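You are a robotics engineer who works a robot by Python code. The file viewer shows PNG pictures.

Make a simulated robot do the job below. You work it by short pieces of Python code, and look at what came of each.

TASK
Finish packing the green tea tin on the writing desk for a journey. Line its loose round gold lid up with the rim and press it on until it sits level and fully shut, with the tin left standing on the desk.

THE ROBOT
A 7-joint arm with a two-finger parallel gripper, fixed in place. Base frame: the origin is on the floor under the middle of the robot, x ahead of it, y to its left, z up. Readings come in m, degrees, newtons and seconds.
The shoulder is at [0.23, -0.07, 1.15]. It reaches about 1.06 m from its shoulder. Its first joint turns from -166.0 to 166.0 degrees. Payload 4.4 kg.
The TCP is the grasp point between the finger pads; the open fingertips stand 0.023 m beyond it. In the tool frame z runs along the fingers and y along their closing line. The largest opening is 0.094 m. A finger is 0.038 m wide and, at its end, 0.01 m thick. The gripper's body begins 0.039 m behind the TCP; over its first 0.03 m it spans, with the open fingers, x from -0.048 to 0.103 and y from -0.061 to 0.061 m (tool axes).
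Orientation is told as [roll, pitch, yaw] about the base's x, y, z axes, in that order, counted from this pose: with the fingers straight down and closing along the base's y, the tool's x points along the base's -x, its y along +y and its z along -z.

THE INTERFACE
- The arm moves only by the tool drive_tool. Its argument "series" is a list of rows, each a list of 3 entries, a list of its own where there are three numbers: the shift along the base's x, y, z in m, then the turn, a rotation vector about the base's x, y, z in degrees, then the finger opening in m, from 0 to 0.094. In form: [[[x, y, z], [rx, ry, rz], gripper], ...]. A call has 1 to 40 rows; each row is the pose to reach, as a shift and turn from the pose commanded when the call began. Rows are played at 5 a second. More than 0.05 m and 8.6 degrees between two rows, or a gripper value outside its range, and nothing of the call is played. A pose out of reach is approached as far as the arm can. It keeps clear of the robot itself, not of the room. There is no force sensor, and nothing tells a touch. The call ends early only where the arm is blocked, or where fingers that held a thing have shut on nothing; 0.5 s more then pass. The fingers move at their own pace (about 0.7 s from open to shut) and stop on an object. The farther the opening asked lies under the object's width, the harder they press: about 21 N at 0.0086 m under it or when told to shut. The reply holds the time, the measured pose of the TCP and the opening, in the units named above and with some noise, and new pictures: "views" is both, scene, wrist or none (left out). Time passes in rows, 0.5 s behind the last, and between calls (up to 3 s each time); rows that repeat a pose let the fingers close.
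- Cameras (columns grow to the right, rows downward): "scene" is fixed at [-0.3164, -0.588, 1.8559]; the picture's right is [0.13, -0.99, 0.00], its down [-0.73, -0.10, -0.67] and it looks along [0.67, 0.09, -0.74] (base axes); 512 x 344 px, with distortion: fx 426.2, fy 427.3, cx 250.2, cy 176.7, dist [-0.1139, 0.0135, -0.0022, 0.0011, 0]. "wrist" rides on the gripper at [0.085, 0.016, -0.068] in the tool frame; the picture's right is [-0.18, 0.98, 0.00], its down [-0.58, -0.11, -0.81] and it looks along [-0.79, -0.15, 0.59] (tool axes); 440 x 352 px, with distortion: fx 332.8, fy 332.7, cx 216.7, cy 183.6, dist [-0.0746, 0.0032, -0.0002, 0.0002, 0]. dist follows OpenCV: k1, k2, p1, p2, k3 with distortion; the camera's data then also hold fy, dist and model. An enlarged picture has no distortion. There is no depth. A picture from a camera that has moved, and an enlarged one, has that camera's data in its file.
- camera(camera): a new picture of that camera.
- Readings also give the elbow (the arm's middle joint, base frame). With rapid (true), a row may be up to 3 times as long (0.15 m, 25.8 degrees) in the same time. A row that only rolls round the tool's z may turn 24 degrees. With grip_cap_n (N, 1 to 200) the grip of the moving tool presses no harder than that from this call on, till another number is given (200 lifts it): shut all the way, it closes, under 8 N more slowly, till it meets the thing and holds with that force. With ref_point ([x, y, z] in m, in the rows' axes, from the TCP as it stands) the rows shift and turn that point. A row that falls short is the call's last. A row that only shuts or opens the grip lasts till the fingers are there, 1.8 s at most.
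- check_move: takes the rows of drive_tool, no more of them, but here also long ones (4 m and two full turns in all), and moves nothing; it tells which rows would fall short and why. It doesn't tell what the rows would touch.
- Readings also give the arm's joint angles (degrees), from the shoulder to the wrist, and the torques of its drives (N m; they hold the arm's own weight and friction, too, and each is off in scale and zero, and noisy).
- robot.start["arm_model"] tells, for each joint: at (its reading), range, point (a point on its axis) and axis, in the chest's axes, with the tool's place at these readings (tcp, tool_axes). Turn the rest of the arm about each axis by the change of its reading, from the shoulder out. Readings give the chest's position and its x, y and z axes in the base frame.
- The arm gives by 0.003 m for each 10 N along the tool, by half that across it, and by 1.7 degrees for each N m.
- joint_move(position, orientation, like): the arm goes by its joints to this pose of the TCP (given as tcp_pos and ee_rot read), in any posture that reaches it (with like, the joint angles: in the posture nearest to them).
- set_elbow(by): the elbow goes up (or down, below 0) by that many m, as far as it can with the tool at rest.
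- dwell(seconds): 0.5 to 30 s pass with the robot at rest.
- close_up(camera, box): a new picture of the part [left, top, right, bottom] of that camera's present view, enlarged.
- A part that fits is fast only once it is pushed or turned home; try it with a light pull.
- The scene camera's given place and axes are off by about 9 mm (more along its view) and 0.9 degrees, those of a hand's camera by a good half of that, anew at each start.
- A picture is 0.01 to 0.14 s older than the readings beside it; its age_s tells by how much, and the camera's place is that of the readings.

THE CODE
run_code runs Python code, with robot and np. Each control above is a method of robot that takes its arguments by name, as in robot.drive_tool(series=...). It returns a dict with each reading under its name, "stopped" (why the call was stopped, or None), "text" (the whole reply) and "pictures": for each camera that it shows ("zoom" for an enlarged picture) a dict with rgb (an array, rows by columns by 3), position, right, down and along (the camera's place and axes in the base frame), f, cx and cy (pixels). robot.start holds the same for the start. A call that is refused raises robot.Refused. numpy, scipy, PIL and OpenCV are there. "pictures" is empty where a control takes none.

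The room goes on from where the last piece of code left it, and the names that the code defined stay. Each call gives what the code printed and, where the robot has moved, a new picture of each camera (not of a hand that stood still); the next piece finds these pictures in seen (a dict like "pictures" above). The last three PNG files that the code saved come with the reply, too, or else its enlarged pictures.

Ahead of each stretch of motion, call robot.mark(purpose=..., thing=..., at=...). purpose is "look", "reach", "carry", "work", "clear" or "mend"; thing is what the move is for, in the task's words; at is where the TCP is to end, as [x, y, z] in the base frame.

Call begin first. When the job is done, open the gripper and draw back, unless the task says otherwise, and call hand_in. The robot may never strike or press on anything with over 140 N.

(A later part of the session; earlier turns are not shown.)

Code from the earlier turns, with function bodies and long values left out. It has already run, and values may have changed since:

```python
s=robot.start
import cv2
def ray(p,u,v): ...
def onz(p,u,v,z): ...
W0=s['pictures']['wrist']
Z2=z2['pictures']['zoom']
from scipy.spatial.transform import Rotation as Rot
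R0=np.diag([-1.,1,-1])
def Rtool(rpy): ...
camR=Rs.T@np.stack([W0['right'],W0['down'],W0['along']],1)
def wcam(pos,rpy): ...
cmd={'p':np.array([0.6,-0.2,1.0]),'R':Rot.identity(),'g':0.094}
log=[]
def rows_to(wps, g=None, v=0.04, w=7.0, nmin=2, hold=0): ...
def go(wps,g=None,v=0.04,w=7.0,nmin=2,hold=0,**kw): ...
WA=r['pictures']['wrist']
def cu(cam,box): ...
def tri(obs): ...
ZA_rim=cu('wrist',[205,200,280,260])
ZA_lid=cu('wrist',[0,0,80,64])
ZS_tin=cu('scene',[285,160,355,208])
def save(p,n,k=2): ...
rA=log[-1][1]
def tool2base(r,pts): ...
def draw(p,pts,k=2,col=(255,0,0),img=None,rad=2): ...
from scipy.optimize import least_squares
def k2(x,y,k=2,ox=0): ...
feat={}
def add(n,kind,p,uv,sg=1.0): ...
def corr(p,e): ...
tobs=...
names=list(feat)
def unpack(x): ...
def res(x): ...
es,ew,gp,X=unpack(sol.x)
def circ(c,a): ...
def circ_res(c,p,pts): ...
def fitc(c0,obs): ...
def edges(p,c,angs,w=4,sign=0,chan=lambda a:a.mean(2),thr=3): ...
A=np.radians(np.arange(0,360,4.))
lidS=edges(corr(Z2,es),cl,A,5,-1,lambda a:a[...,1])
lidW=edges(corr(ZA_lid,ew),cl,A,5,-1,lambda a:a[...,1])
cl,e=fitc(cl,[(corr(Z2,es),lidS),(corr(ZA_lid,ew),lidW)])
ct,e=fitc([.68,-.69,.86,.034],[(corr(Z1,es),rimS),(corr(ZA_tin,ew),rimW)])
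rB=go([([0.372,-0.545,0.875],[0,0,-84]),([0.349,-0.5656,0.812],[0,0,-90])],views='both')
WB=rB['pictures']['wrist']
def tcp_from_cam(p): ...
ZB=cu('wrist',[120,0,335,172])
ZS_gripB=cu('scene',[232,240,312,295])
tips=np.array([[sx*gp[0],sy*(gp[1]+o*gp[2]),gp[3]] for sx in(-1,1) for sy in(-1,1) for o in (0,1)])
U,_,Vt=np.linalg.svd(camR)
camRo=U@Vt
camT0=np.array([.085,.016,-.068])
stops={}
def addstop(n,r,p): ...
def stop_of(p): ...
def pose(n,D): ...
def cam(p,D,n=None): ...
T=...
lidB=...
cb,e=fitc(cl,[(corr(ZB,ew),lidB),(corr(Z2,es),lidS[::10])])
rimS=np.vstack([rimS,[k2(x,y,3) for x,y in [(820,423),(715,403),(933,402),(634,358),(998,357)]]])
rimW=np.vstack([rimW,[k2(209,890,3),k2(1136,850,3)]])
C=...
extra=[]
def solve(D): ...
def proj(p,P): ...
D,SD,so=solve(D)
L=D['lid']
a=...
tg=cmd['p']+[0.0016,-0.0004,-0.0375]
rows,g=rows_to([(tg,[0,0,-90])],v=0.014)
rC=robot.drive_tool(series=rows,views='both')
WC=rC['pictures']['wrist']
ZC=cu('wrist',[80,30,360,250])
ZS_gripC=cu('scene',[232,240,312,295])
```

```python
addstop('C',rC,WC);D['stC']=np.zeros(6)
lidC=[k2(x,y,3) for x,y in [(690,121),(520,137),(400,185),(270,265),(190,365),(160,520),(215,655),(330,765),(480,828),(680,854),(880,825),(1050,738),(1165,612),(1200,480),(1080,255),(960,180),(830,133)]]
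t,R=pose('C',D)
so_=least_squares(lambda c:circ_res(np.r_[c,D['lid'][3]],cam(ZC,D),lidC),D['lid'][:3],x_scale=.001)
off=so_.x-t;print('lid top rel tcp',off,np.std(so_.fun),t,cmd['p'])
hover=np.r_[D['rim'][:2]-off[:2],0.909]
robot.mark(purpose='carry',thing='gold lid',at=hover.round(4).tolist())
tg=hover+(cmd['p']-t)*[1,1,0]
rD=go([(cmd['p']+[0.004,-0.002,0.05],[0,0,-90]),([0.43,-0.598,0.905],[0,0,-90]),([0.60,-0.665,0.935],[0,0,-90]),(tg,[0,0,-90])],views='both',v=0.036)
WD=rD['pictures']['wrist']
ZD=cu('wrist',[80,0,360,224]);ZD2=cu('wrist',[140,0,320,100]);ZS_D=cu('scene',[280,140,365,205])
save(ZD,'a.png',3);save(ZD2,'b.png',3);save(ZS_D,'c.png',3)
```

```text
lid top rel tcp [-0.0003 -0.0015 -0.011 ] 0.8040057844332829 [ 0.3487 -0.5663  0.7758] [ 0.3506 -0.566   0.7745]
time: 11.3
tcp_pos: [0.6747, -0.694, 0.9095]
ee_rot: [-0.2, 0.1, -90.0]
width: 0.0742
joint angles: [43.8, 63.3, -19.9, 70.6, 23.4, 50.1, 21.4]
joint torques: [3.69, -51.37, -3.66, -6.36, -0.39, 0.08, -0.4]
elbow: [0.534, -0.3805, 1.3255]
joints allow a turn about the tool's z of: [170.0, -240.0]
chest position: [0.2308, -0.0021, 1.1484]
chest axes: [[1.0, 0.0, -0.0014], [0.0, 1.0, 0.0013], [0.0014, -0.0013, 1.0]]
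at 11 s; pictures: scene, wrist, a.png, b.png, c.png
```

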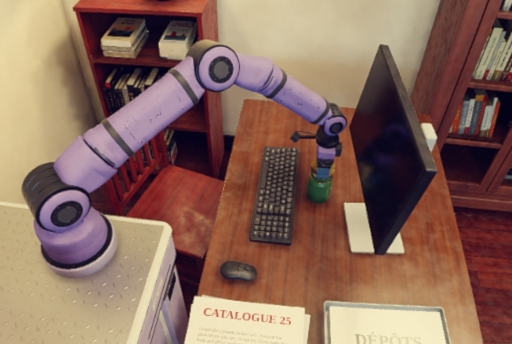

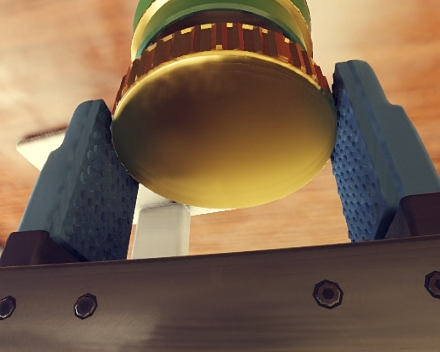

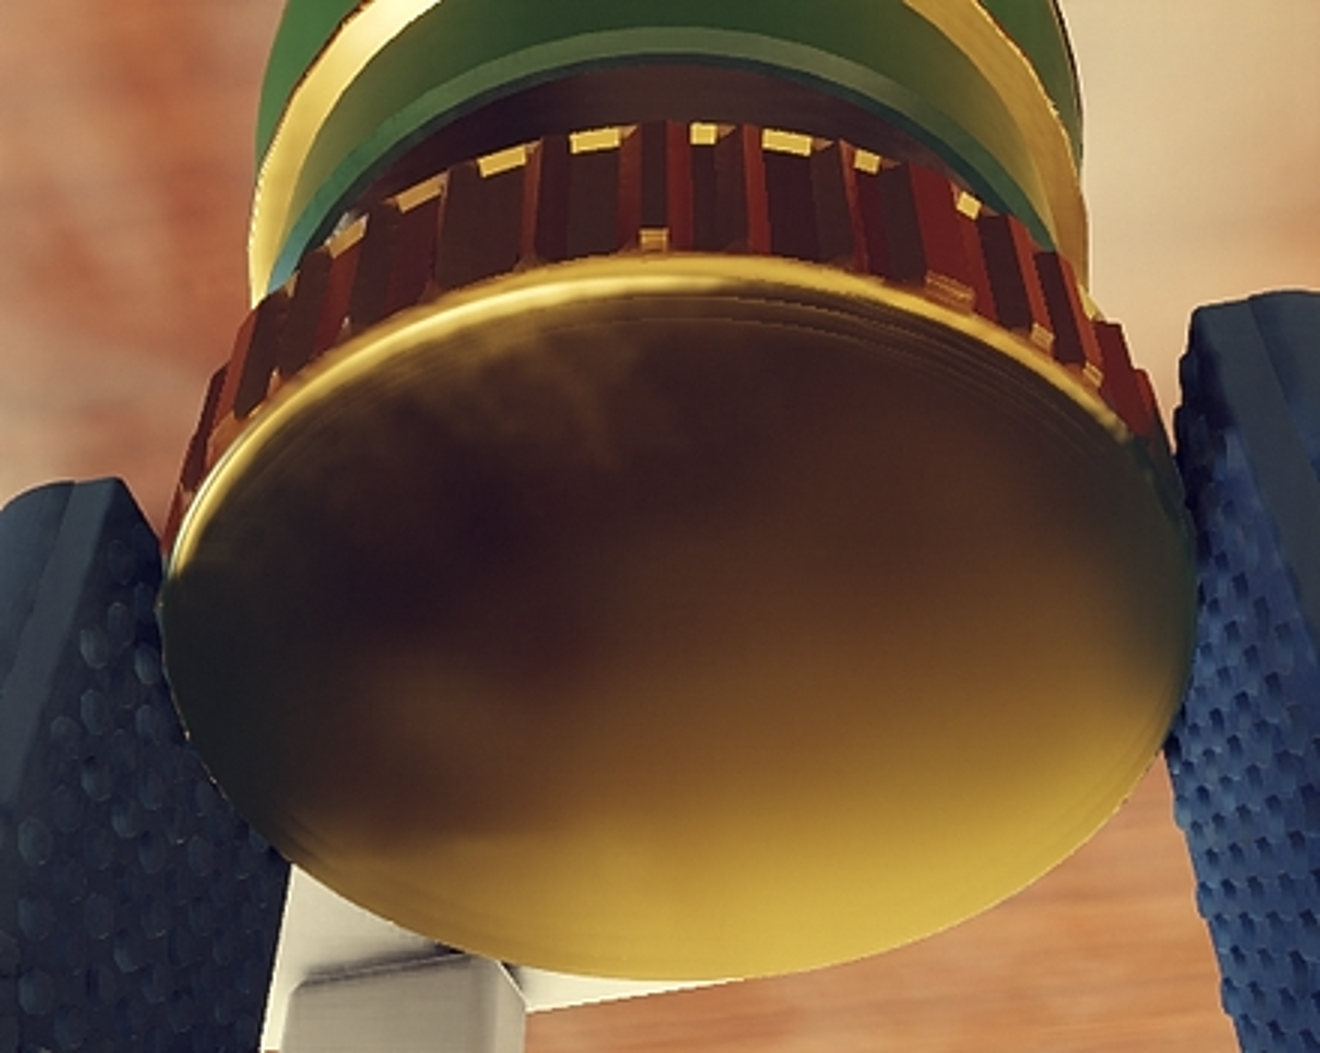

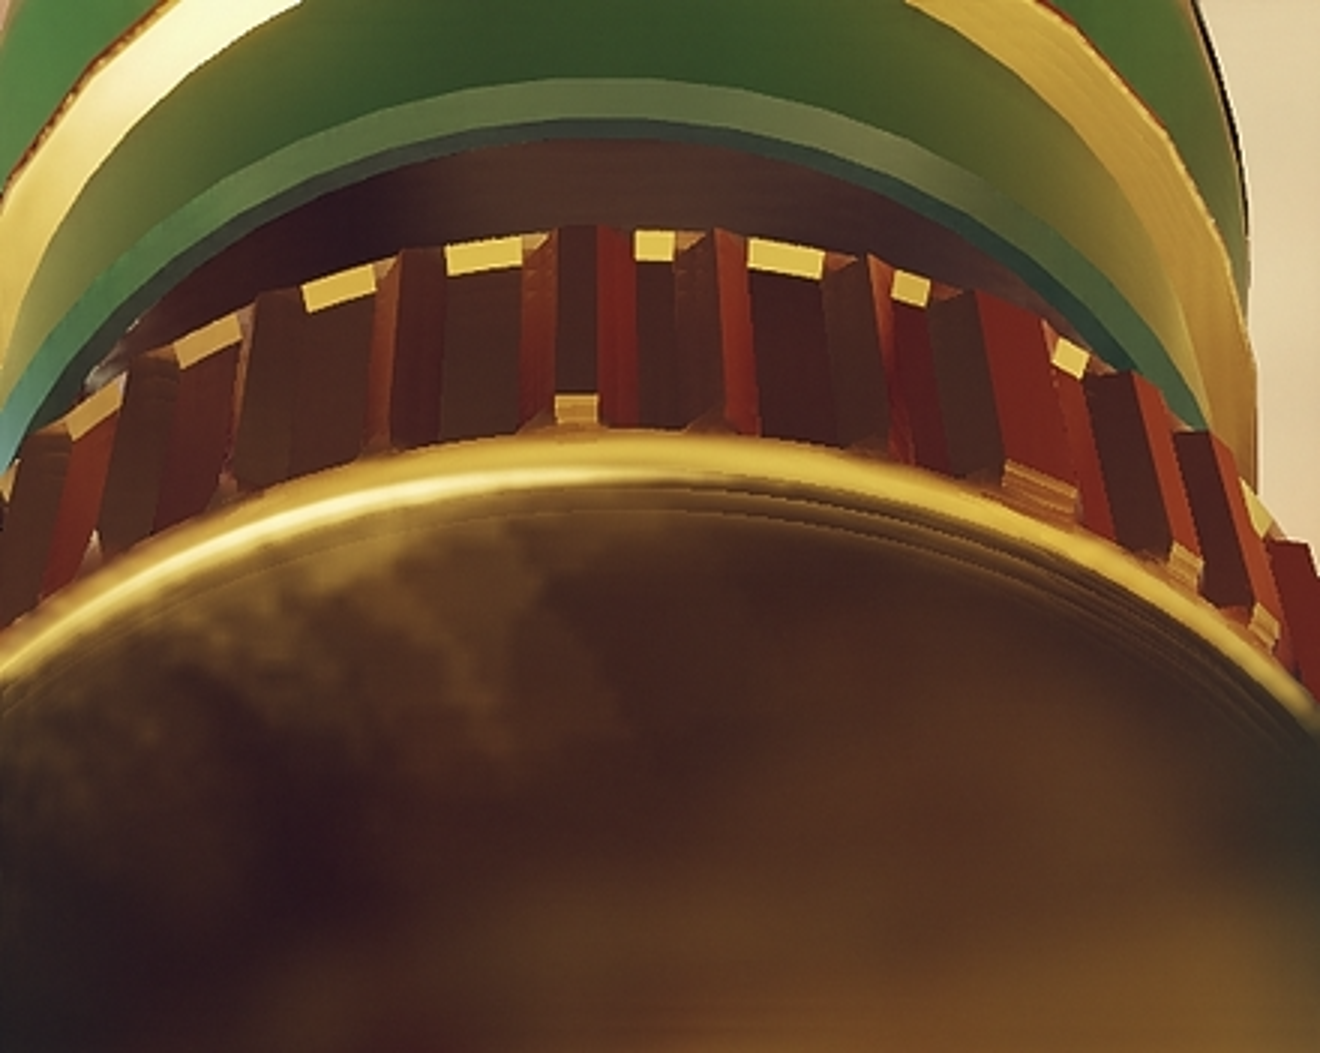

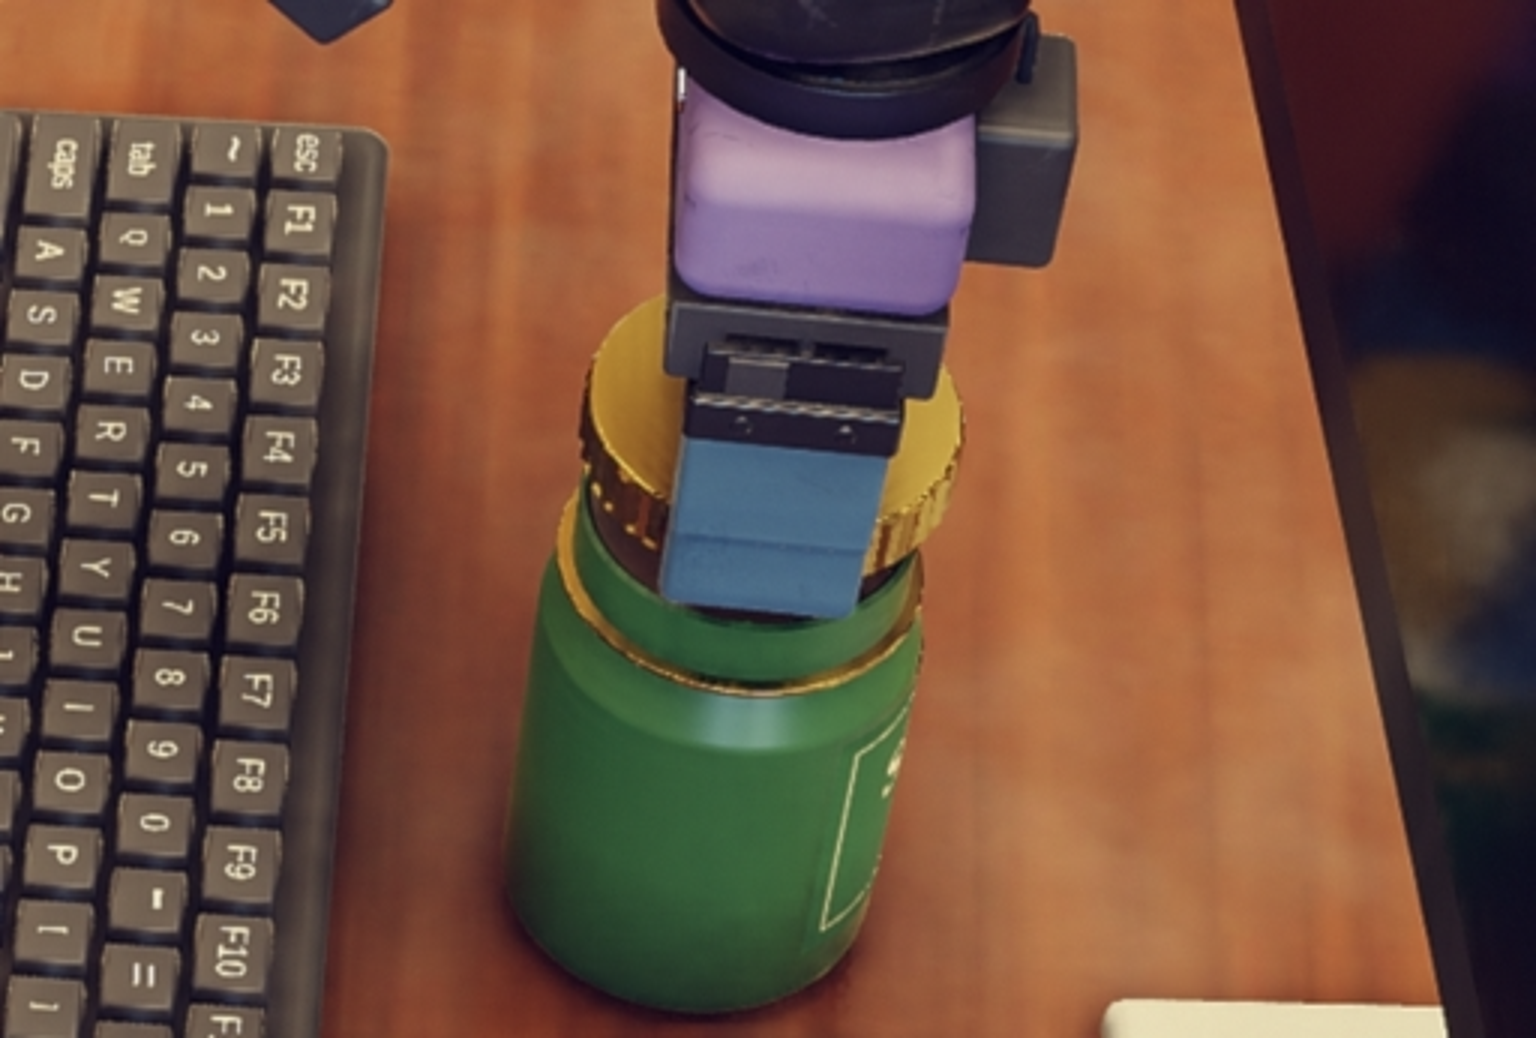

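```python
addstop('D',rD,WD);D['stD']=np.zeros(6)
ZD3=cu('wrist',[80,30,360,250])
def circ(c,a):
    z=np.full(len(a),c[2])
    if len(c)>4: z=z+c[3]*(c[4]*np.cos(a)+c[5]*np.sin(a))
    return np.stack([c[0]+c[3]*np.cos(a),c[1]+c[3]*np.sin(a),z],1)
lidD=[k2(x,y,3) for x,y in [(690,252),(520,268),(400,315),(270,398),(190,500),(165,655),(215,785),(300,870),(440,945),(680,980),(880,952),(1050,865),(1160,745),(1195,620),(1080,388),(960,312),(830,266)]]
rimD=[k2(x,y,3) for x,y in [(670,26),(560,42),(450,83),(370,138),(305,215),(780,34),(880,71),(970,138),(1040,218)]]
lidSD=[k2(x,y,3) for x,y in [(660,296),(620,323),(595,365),(592,410),(615,460),(665,498),(890,510),(935,478),(960,425),(948,370)]]
D['lidD']=np.r_[pose('D',D)[0]+off,D['lid'][3]];D['lidC']=np.r_[pose('C',D)[0]+off,D['lid'][3]]
rimD2=[k2(x,y,3) for x,y in [(600,77),(450,95),(300,146),(150,245),(50,348),(750,88),(900,132),(1020,200),(1150,325)]]
C+= [('lidC',ZC,lidC,1.),('lidD',ZD,lidD,1.),('lidD',ZS_D,lidSD,1.),('rim',ZD,rimD,1.),('rim',ZD2,rimD2,1.5)]
T+=[(ZS_D,'D',(1,-1,-0.09),k2(662,601,3),2),(ZS_D,'D',(-1,-1,-0.09),k2(853,619,3),2),(ZS_gripC,'C',(1,-1,-0.09),k2(618,846,3),2),(ZS_gripC,'C',(-1,-1,-0.09),k2(858,874,3),2)]
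def same(D,c):
    tC,RC=pose('C',D);tD,RD=pose('D',D)
    return np.r_[(D['lidC'][3]-D['lid'][3])/1e-4,(D['lidD'][3]-D['lid'][3])/1e-4,(D['lidC'][2]-D['lid'][2])/3e-4,(RC.T@(D['lidC'][:3]-tC)-RD.T@(D['lidD'][:3]-tD))/5e-4,(RD.T@(D['lidD'][:3]-tD))[1]/5e-4]
extra[:]=[same]
D,SD,so=solve(D);print(so.cost,len(so.fun))
for k in D:
    if k[0]!='f':print(k,D[k],SD[k])
print('tcp',pose('D',D)[0],cmd['p'],'lid-rim',D['lidD']-D['rim'])
for nm,p,pts in(('lidC',ZC,lidC),('lidD',ZD,lidD)):
    q=least_squares(lambda c:circ_res(np.r_[c[:3],D[nm][3],c[3:]],cam(p,D),pts),np.r_[D[nm][:3],0,0],x_scale=.001);print(nm,q.x[:3],np.degrees(q.x[3:]),q.fun.std())
a=draw(cam(ZD,D),circ(D['rim'],A),3,rad=1.5);a=draw(cam(ZD,D),circ(D['lidD'],A),3,(0,255,255),a,1.5)
a=draw(cam(ZD,D),circ(D['rim']+[0,0,-.014,0],A),3,(255,0,255),a,1.5);a=draw(cam(ZD,D),circ(D['lidD']+[0,0,-.015,.0005],A),3,(0,0,255),a,1.5)
save(a,'a.png',1)
g1=cv2.cvtColor(ZC['rgb'],cv2.COLOR_RGB2GRAY);g2=cv2.cvtColor(ZD3['rgb'],cv2.COLOR_RGB2GRAY)
save(np.dstack([g1,g2,g2]),'b.png',3)
a=draw(cam(ZS_D,D),circ(D['rim'],A[::2]),3,rad=1.5);a=draw(cam(ZS_D,D),circ(D['lidD'],A[::2]),3,(0,255,255),a,1.5);save(a[200:800,450:1100],'c.png',2)
```

```text
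31.4435143406997 331
es [ 0.0014 -0.0007 -0.0096  0.0253 -0.0022 -0.004 ] [0.0039 0.0032 0.0032 0.0024 0.0031 0.0022]
ew [-0.0025  0.0002  0.004   0.0059  0.0016 -0.0021] [0.0005 0.0007 0.0008 0.0022 0.0027 0.0022]
gp [0.0187 0.0479 0.0088 0.023 ] [0.0003 0.0004 0.0007 0.0007]
lid [ 0.3498 -0.5674  0.7649  0.0375] [0.0006 0.0006 0.001  0.0001]
rim [ 0.6741 -0.6931  0.8675  0.0348] [0.0008 0.0008 0.0011 0.0001]
st0 [ 0.      0.      0.      0.     -0.0002  0.0001] [0.0008 0.0008 0.0008 0.002  0.002  0.002 ]
stA [ 0.0004 -0.0002  0.0003 -0.0021 -0.0002  0.0002] [0.0006 0.0006 0.0006 0.0017 0.0017 0.0019]
stB [-0.0002  0.0005  0.0002  0.     -0.0005 -0.0001] [0.0006 0.0006 0.0005 0.0019 0.0019 0.002 ]
stC [ 0.0001 -0.0004 -0.0001  0.0007 -0.0003  0.0001] [0.0007 0.0006 0.0006 0.0019 0.0019 0.002 ]
stD [-0.0003  0.     -0.0005  0.0016 -0.0004  0.0001] [0.0007 0.0007 0.0006 0.0018 0.0018 0.002 ]
lidD [ 0.6741 -0.694   0.8981  0.0375] [0.0007 0.0008 0.0011 0.0001]
lidC [ 0.3486 -0.568   0.7649  0.0375] [0.0008 0.0008 0.001  0.0002]
tcp [ 0.6743 -0.6929  0.9091] [ 0.6754 -0.6917  0.909 ] lid-rim [ 0.0001 -0.001   0.0306  0.0026]
lidC [ 0.3485 -0.5682  0.7648] [-0.0747 -0.2673] 0.6325824641035159
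lidD [ 0.6741 -0.6941  0.898 ] [-0.0454 -0.2306] 0.5426748774023888
at 11 s; pictures: a.png, b.png, c.png
```

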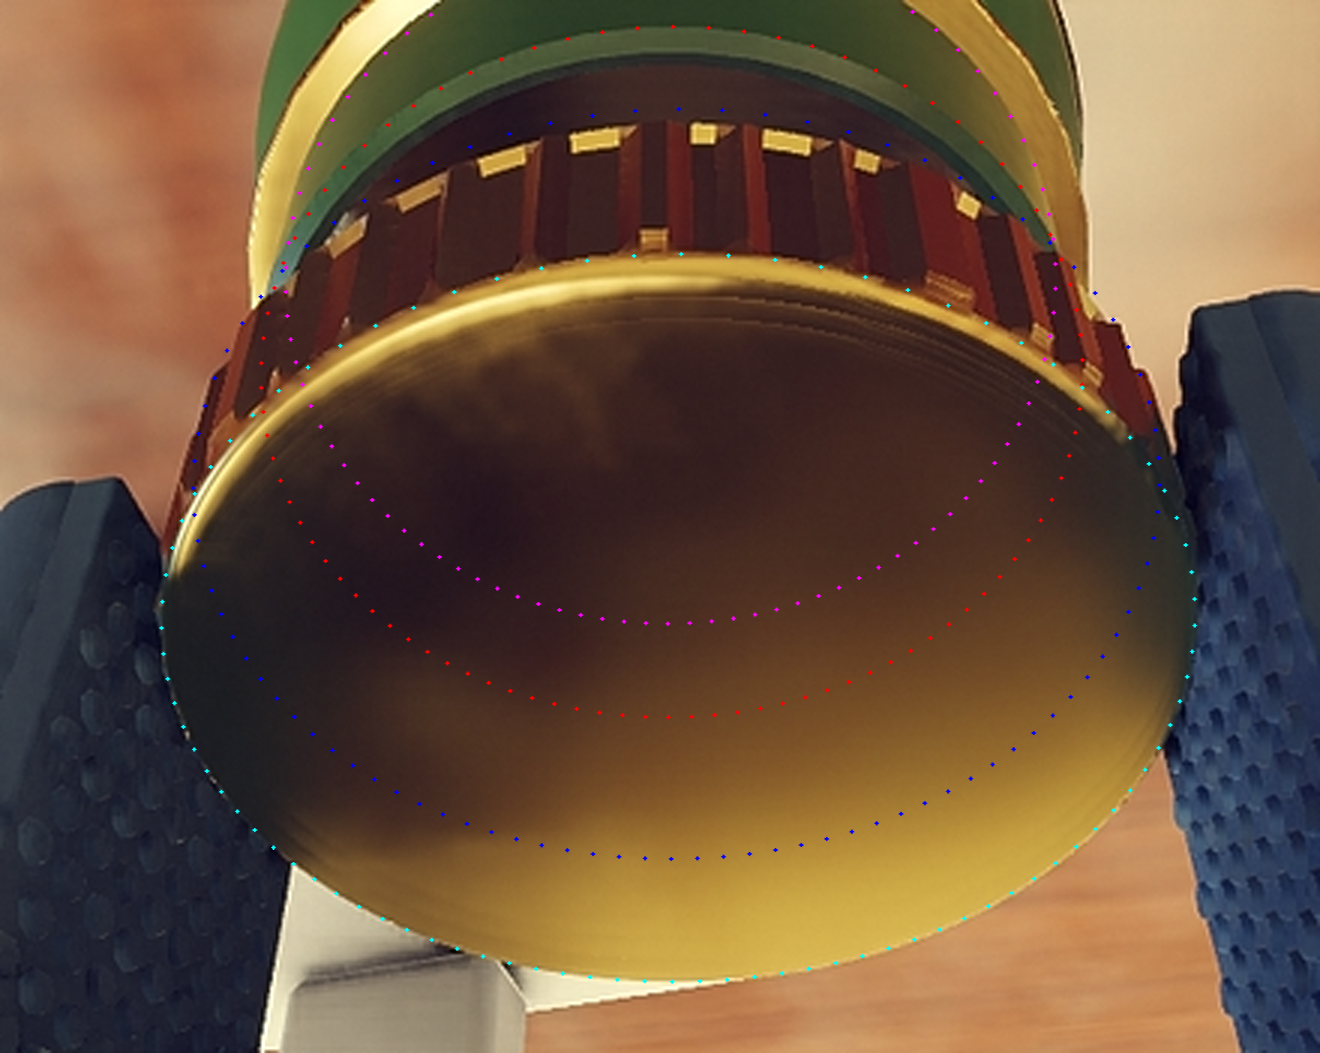

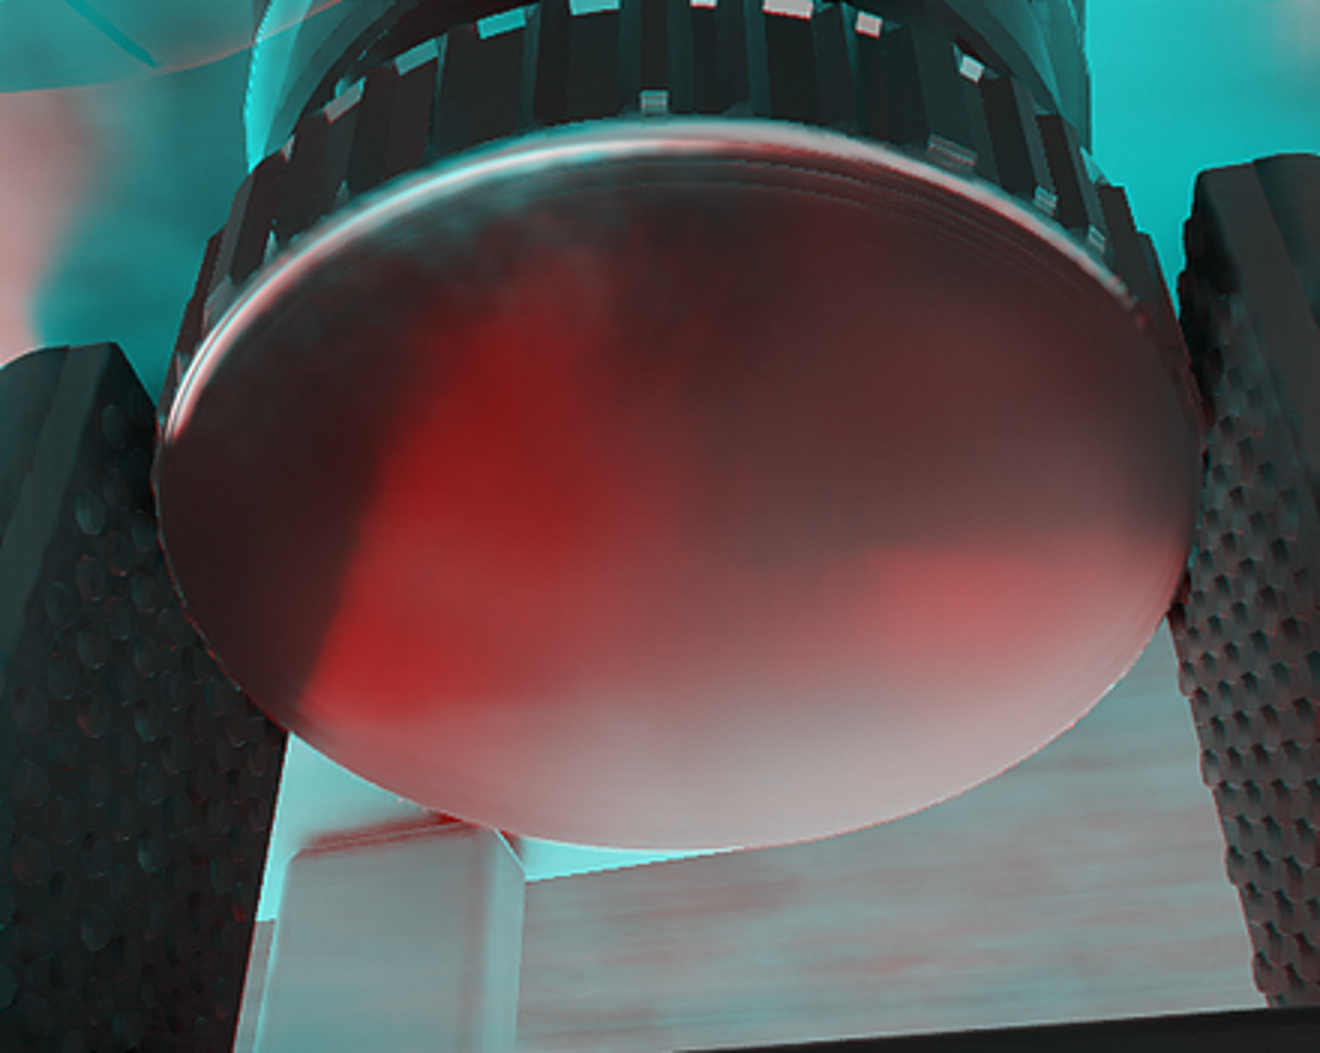

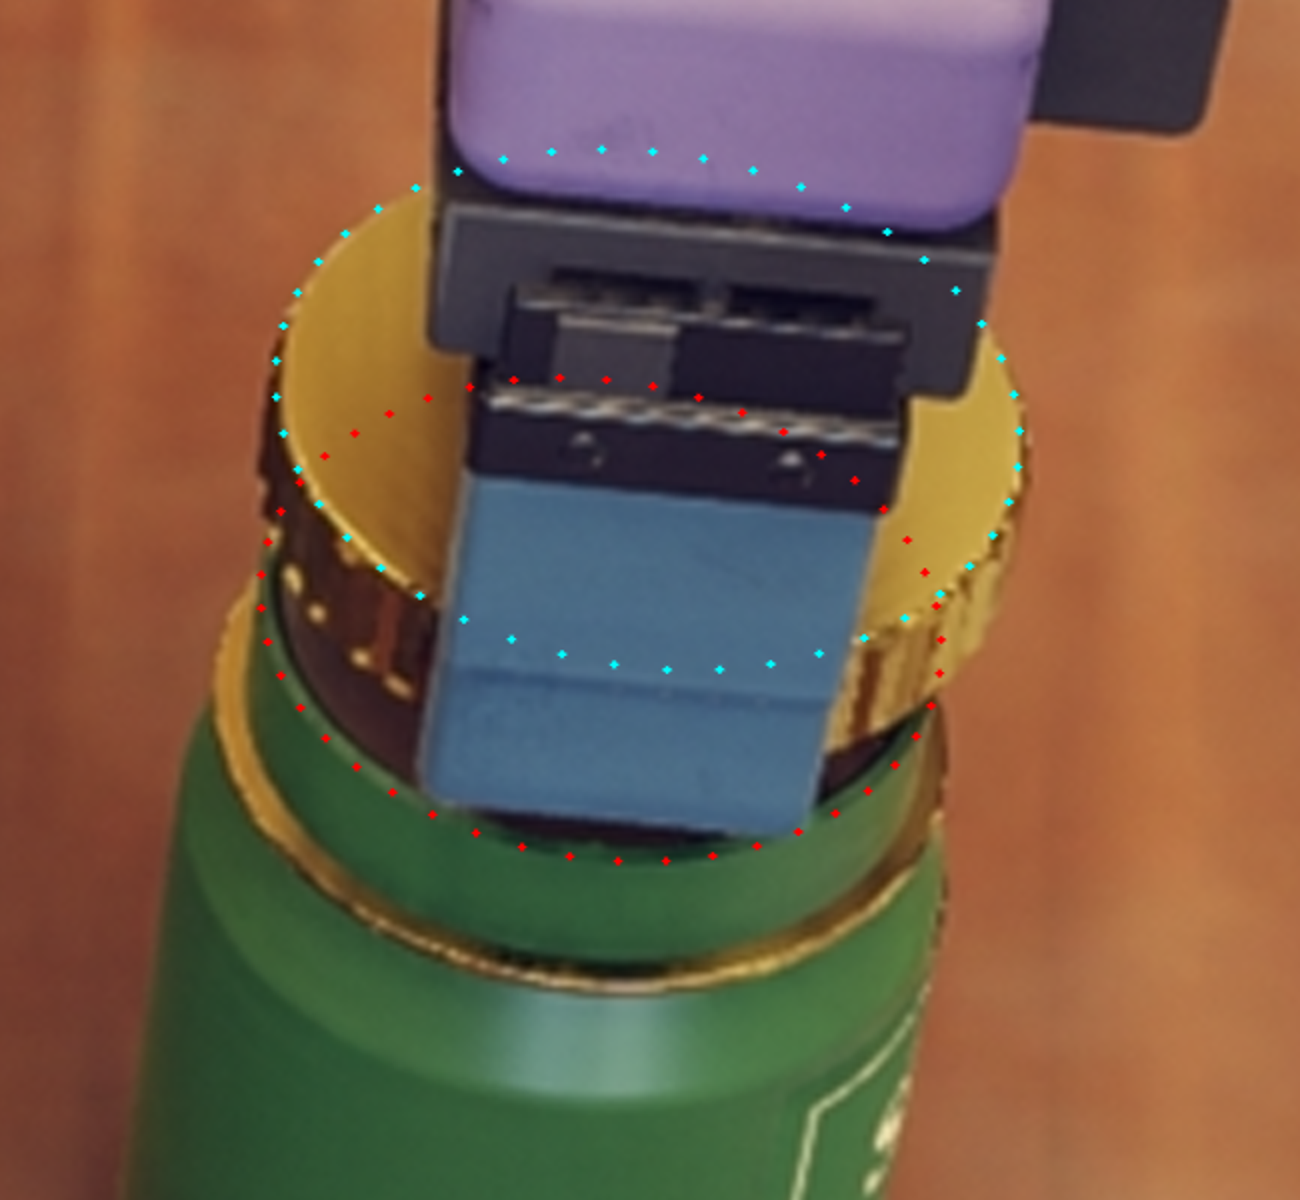

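```python
tg=cmd['p']+[-0.0001,0.001,-0.021]
robot.mark(purpose='carry',thing='gold lid',at=[0.674,-0.692,0.888])
rE=go([(cmd['p']+[-0.0001,0.001,-0.008],[0,0,-90]),(tg,[0,0,-90])],views='both',v=0.006)
WE=rE['pictures']['wrist']
ZE=cu('wrist',[80,0,360,224]);ZS_E=cu('scene',[280,140,365,205])
save(ZE,'a.png',3);save(ZS_E,'c.png',3)
def ov(a,b):
    g1=cv2.cvtColor(a['rgb'],cv2.COLOR_RGB2GRAY);g2=cv2.cvtColor(b['rgb'],cv2.COLOR_RGB2GRAY);return np.dstack([g1,g2,g2])
save(ov(ZD,ZE),'b.png',2);print(tcp_from_cam(WE),cmd['p'])
```

```text
time: 12.5
tcp_pos: [0.6746, -0.6915, 0.8924]
ee_rot: [-0.4, -0.2, -90.1]
width: 0.0741
joint angles: [43.7, 64.6, -19.8, 70.5, 23.5, 48.8, 21.6]
joint torques: [3.43, -45.31, -3.74, -5.18, -0.42, -0.05, -0.27]
elbow: [0.5371, -0.3818, 1.3149]
joints allow a turn about the tool's z of: [170.0, -240.0]
chest position: [0.2306, -0.0018, 1.1484]
chest axes: [[1.0, 0.0, -0.0012], [0.0, 1.0, 0.001], [0.0012, -0.001, 1.0]]
(array([ 0.6741, -0.6906,  0.8927]), array([ -0.3143,  -0.0538, -90.1753])) [ 0.6753 -0.6907  0.888 ]
at 13 s; pictures: scene, wrist, a.png, c.png, b.png
```

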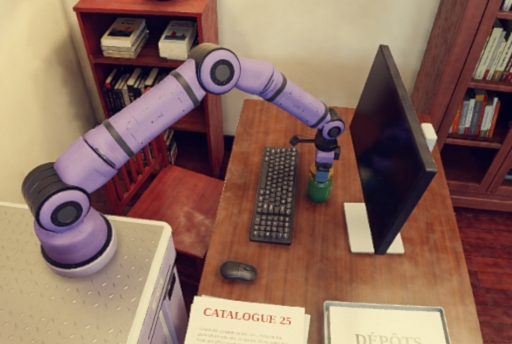

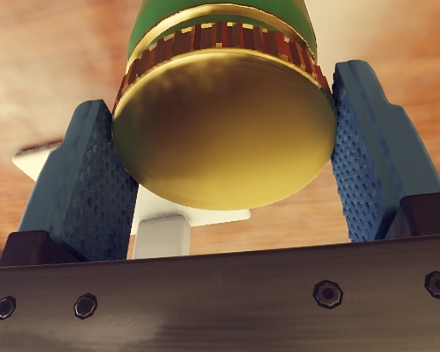

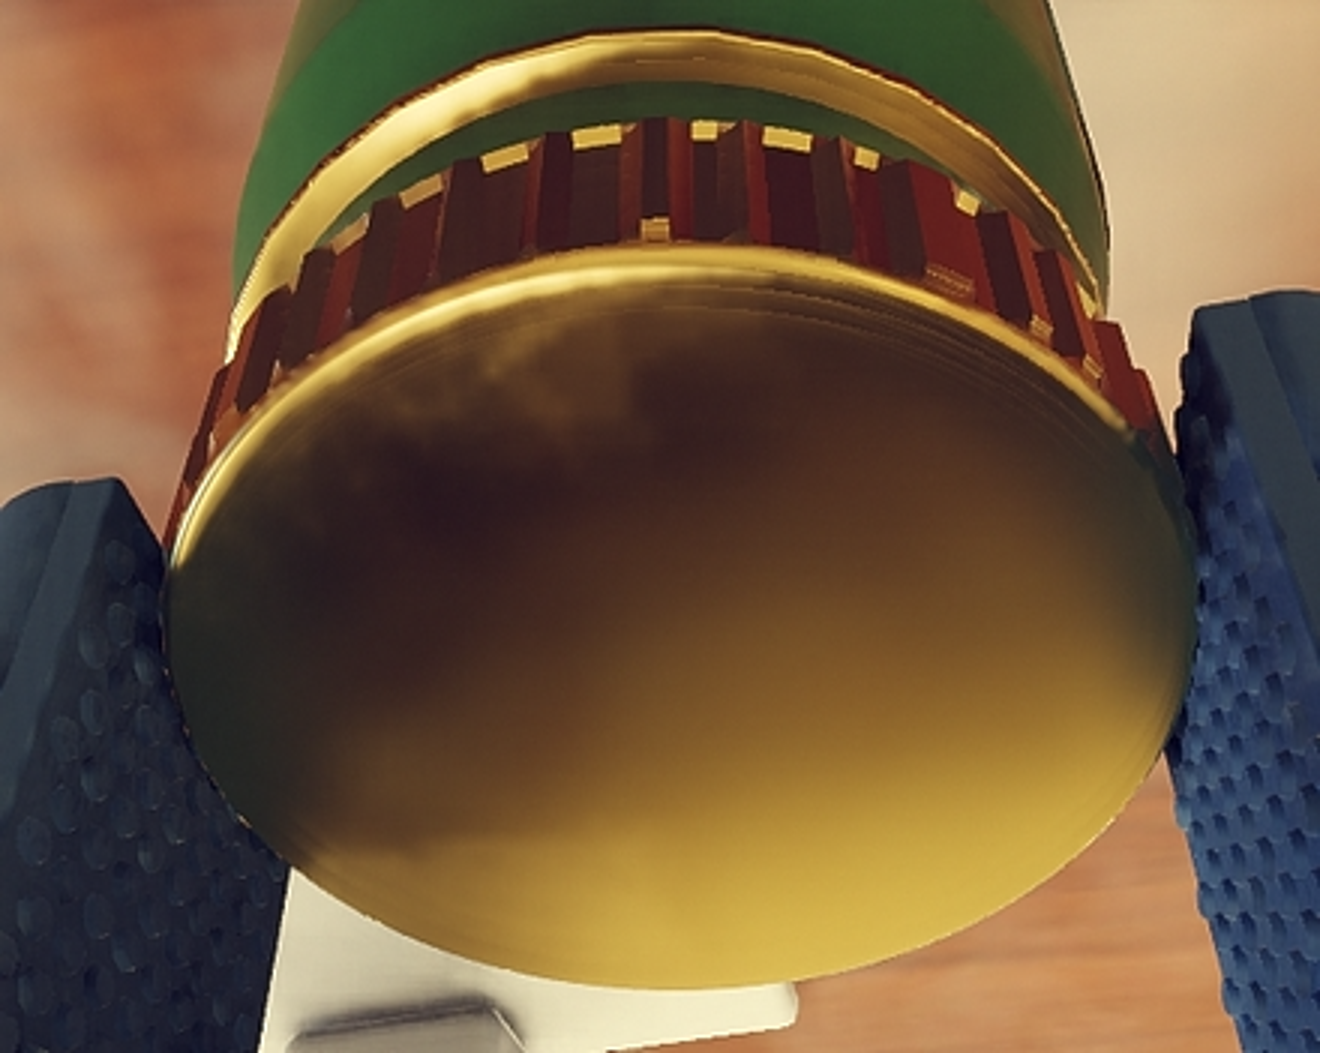

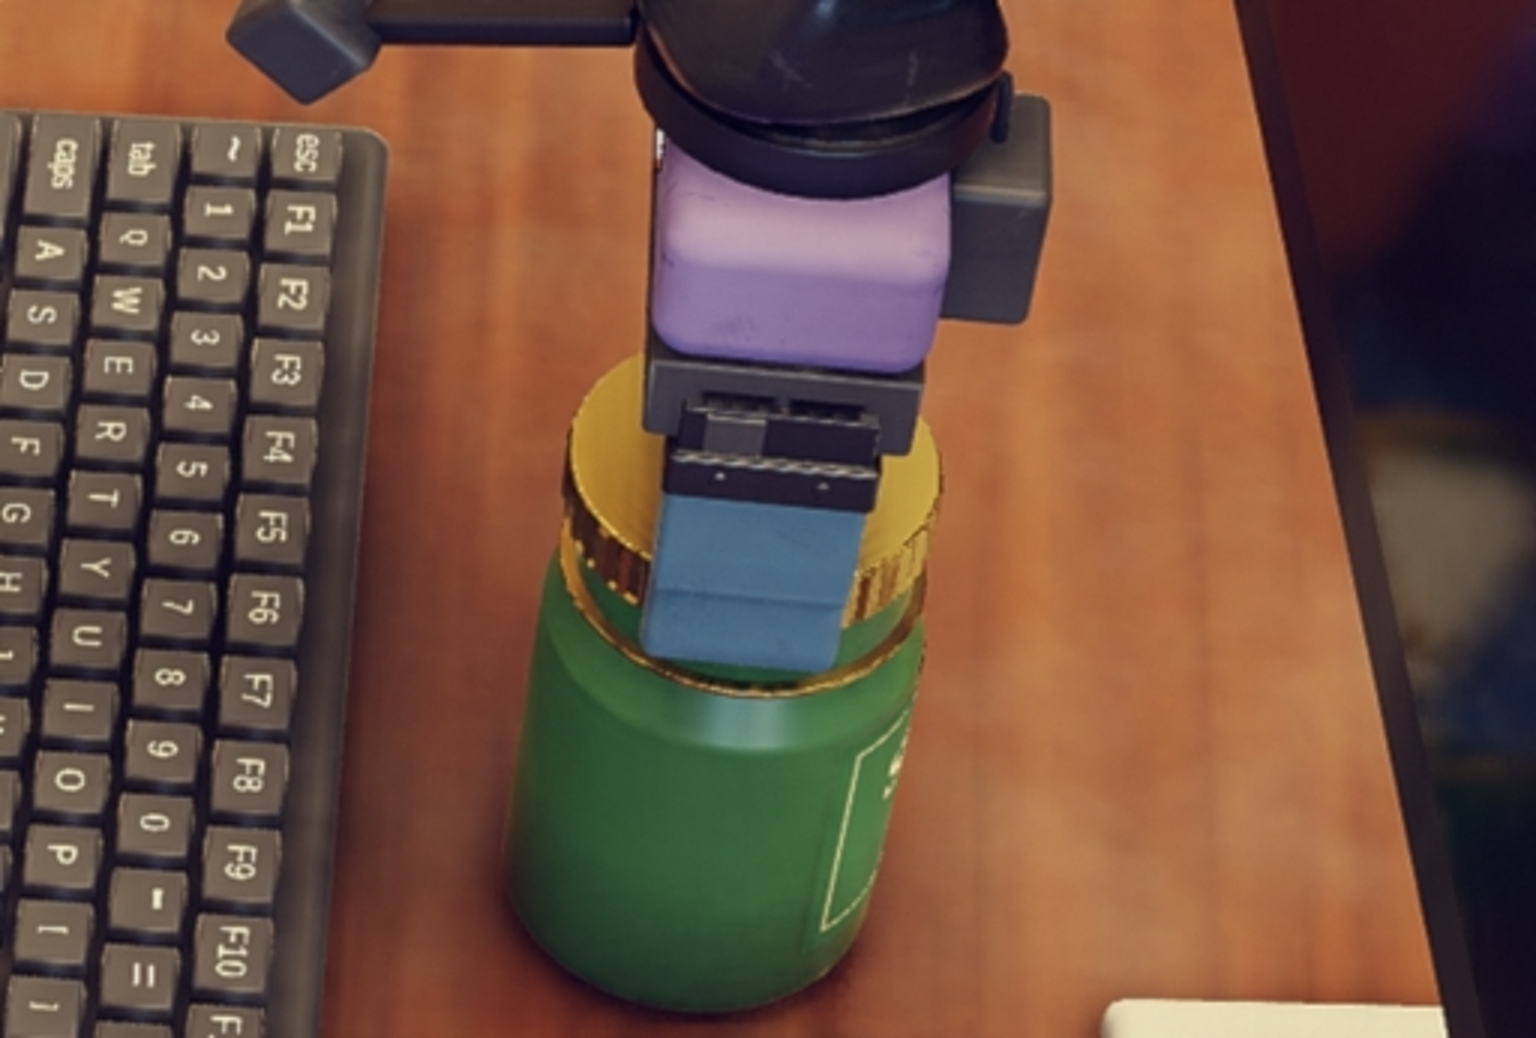

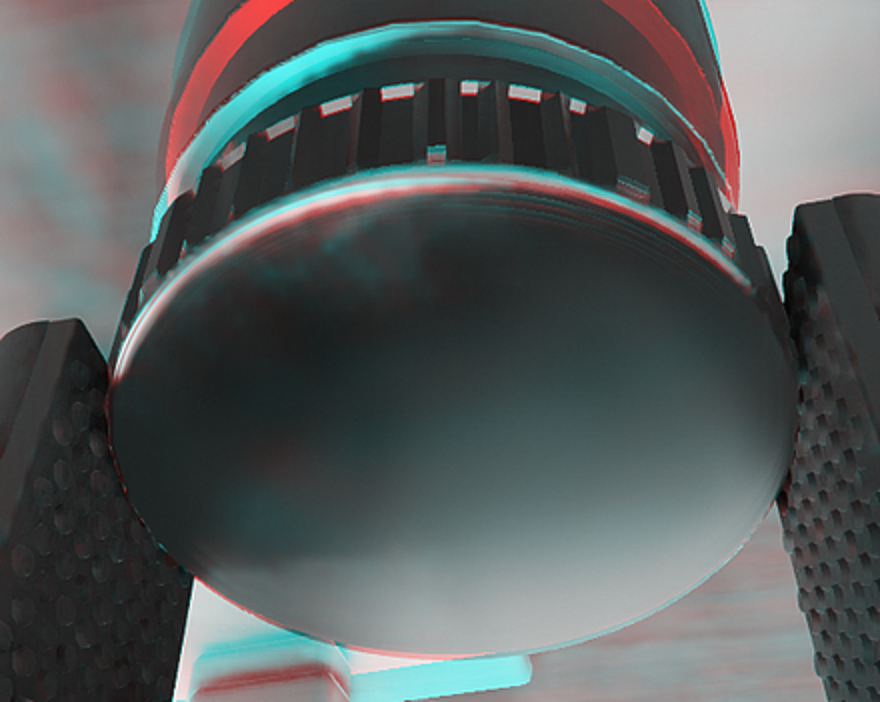

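```python
addstop('E',rE,WE);D['stE']=np.zeros(6)
ZS_E2=cu('scene',[285,160,355,208]);ZE2=cu('wrist',[110,0,340,120])
lidE=[k2(x,y,3) for x,y in [(690,240),(520,257),(400,304),(270,390),(190,497),(168,655),(215,783),(300,875),(440,952),(680,990),(880,961),(1050,871),(1160,748),(1196,620),(1080,378),(960,302),(830,255)]]
lidSE=[k2(x,y,3) for x,y in [(640,355),(600,382),(574,422),(570,466),(593,517),(645,557),(868,567),(913,532),(939,480),(926,424)]]
neckE=[k2(x,y,3) for x,y in [(670,81),(560,95),(450,135),(370,190),(320,240),(780,90),(880,130),(960,182)]]
neckD=[k2(x,y,3) for x,y in [(440,0),(380,48),(325,115),(285,200),(270,262),(903,0),(965,48),(1025,130),(1053,210)]]
neckS=[k2(x,y,3) for x,y in [(562,312),(580,375),(635,432),(720,472),(820,487),(920,470),(985,430)]]
neckA=[k2(x,y,3) for x,y in [(213,690),(250,625),(350,555),(500,509),(670,495),(850,508),(1000,556),(1090,620)]]
D['neck']=D['rim']+[0,0,-.014,0];D['lidE']=np.r_[D['lidD']+[0,.002,-.017,0],0,0]
C+=[('lidE',ZE,lidE,1.),('lidE',ZS_E,lidSE,1.),('neck',ZE,neckE,1.),('neck',ZD,neckD,1.),('neck',ZS_tin,neckS,1.),('neck',ZA_rim,neckA,1.)]
extra.append(lambda D,c:np.r_[(D['neck']-D['rim'])[[0,1,3]]/1e-4,(D['lidE'][3]-D['lid'][3])/1e-4])
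D,SD,so=solve(D);print(so.cost,len(so.fun))
for k in ('rim','neck','lidD','lidE','stD','stE'):print(k,D[k],SD[k])
print(pose('D',D)[0],pose('E',D)[0],np.degrees(D['lidE'][4:]))
a=draw(cam(ZE,D),circ(D['neck'],A),3,rad=1.5);a=draw(cam(ZE,D),circ(D['lidE'],A),3,(0,255,255),a,1.5);save(a,'a.png',1)
save(ov(ZS_tin,ZS_E2),'b.png',3);save(ZS_E2,'c.png',3)
```

```text
54.61382766510246 400
rim [ 0.6737 -0.6934  0.8681  0.0348] [0.0006 0.0007 0.001  0.0001]
neck [ 0.6737 -0.6934  0.8538  0.035 ] [0.0006 0.0007 0.001  0.0001]
lidD [ 0.6739 -0.6943  0.8981  0.0373] [0.0006 0.0007 0.001  0.0001]
lidE [ 0.6745 -0.692   0.8811  0.0374 -0.0086 -0.043 ] [0.0006 0.0007 0.001  0.0001 0.0051 0.0052]
stD [-0.0007 -0.0005 -0.0007  0.0003 -0.0009  0.    ] [0.0005 0.0005 0.0005 0.0018 0.0018 0.002 ]
stE [ 0.0004  0.0005 -0.0001  0.0004  0.0002 -0.    ] [0.0005 0.0005 0.0006 0.002  0.002  0.002 ]
[ 0.674  -0.6934  0.9089] [ 0.6748 -0.6906  0.8924] [-0.4947 -2.465 ]
at 13 s; pictures: a.png, b.png, c.png
```

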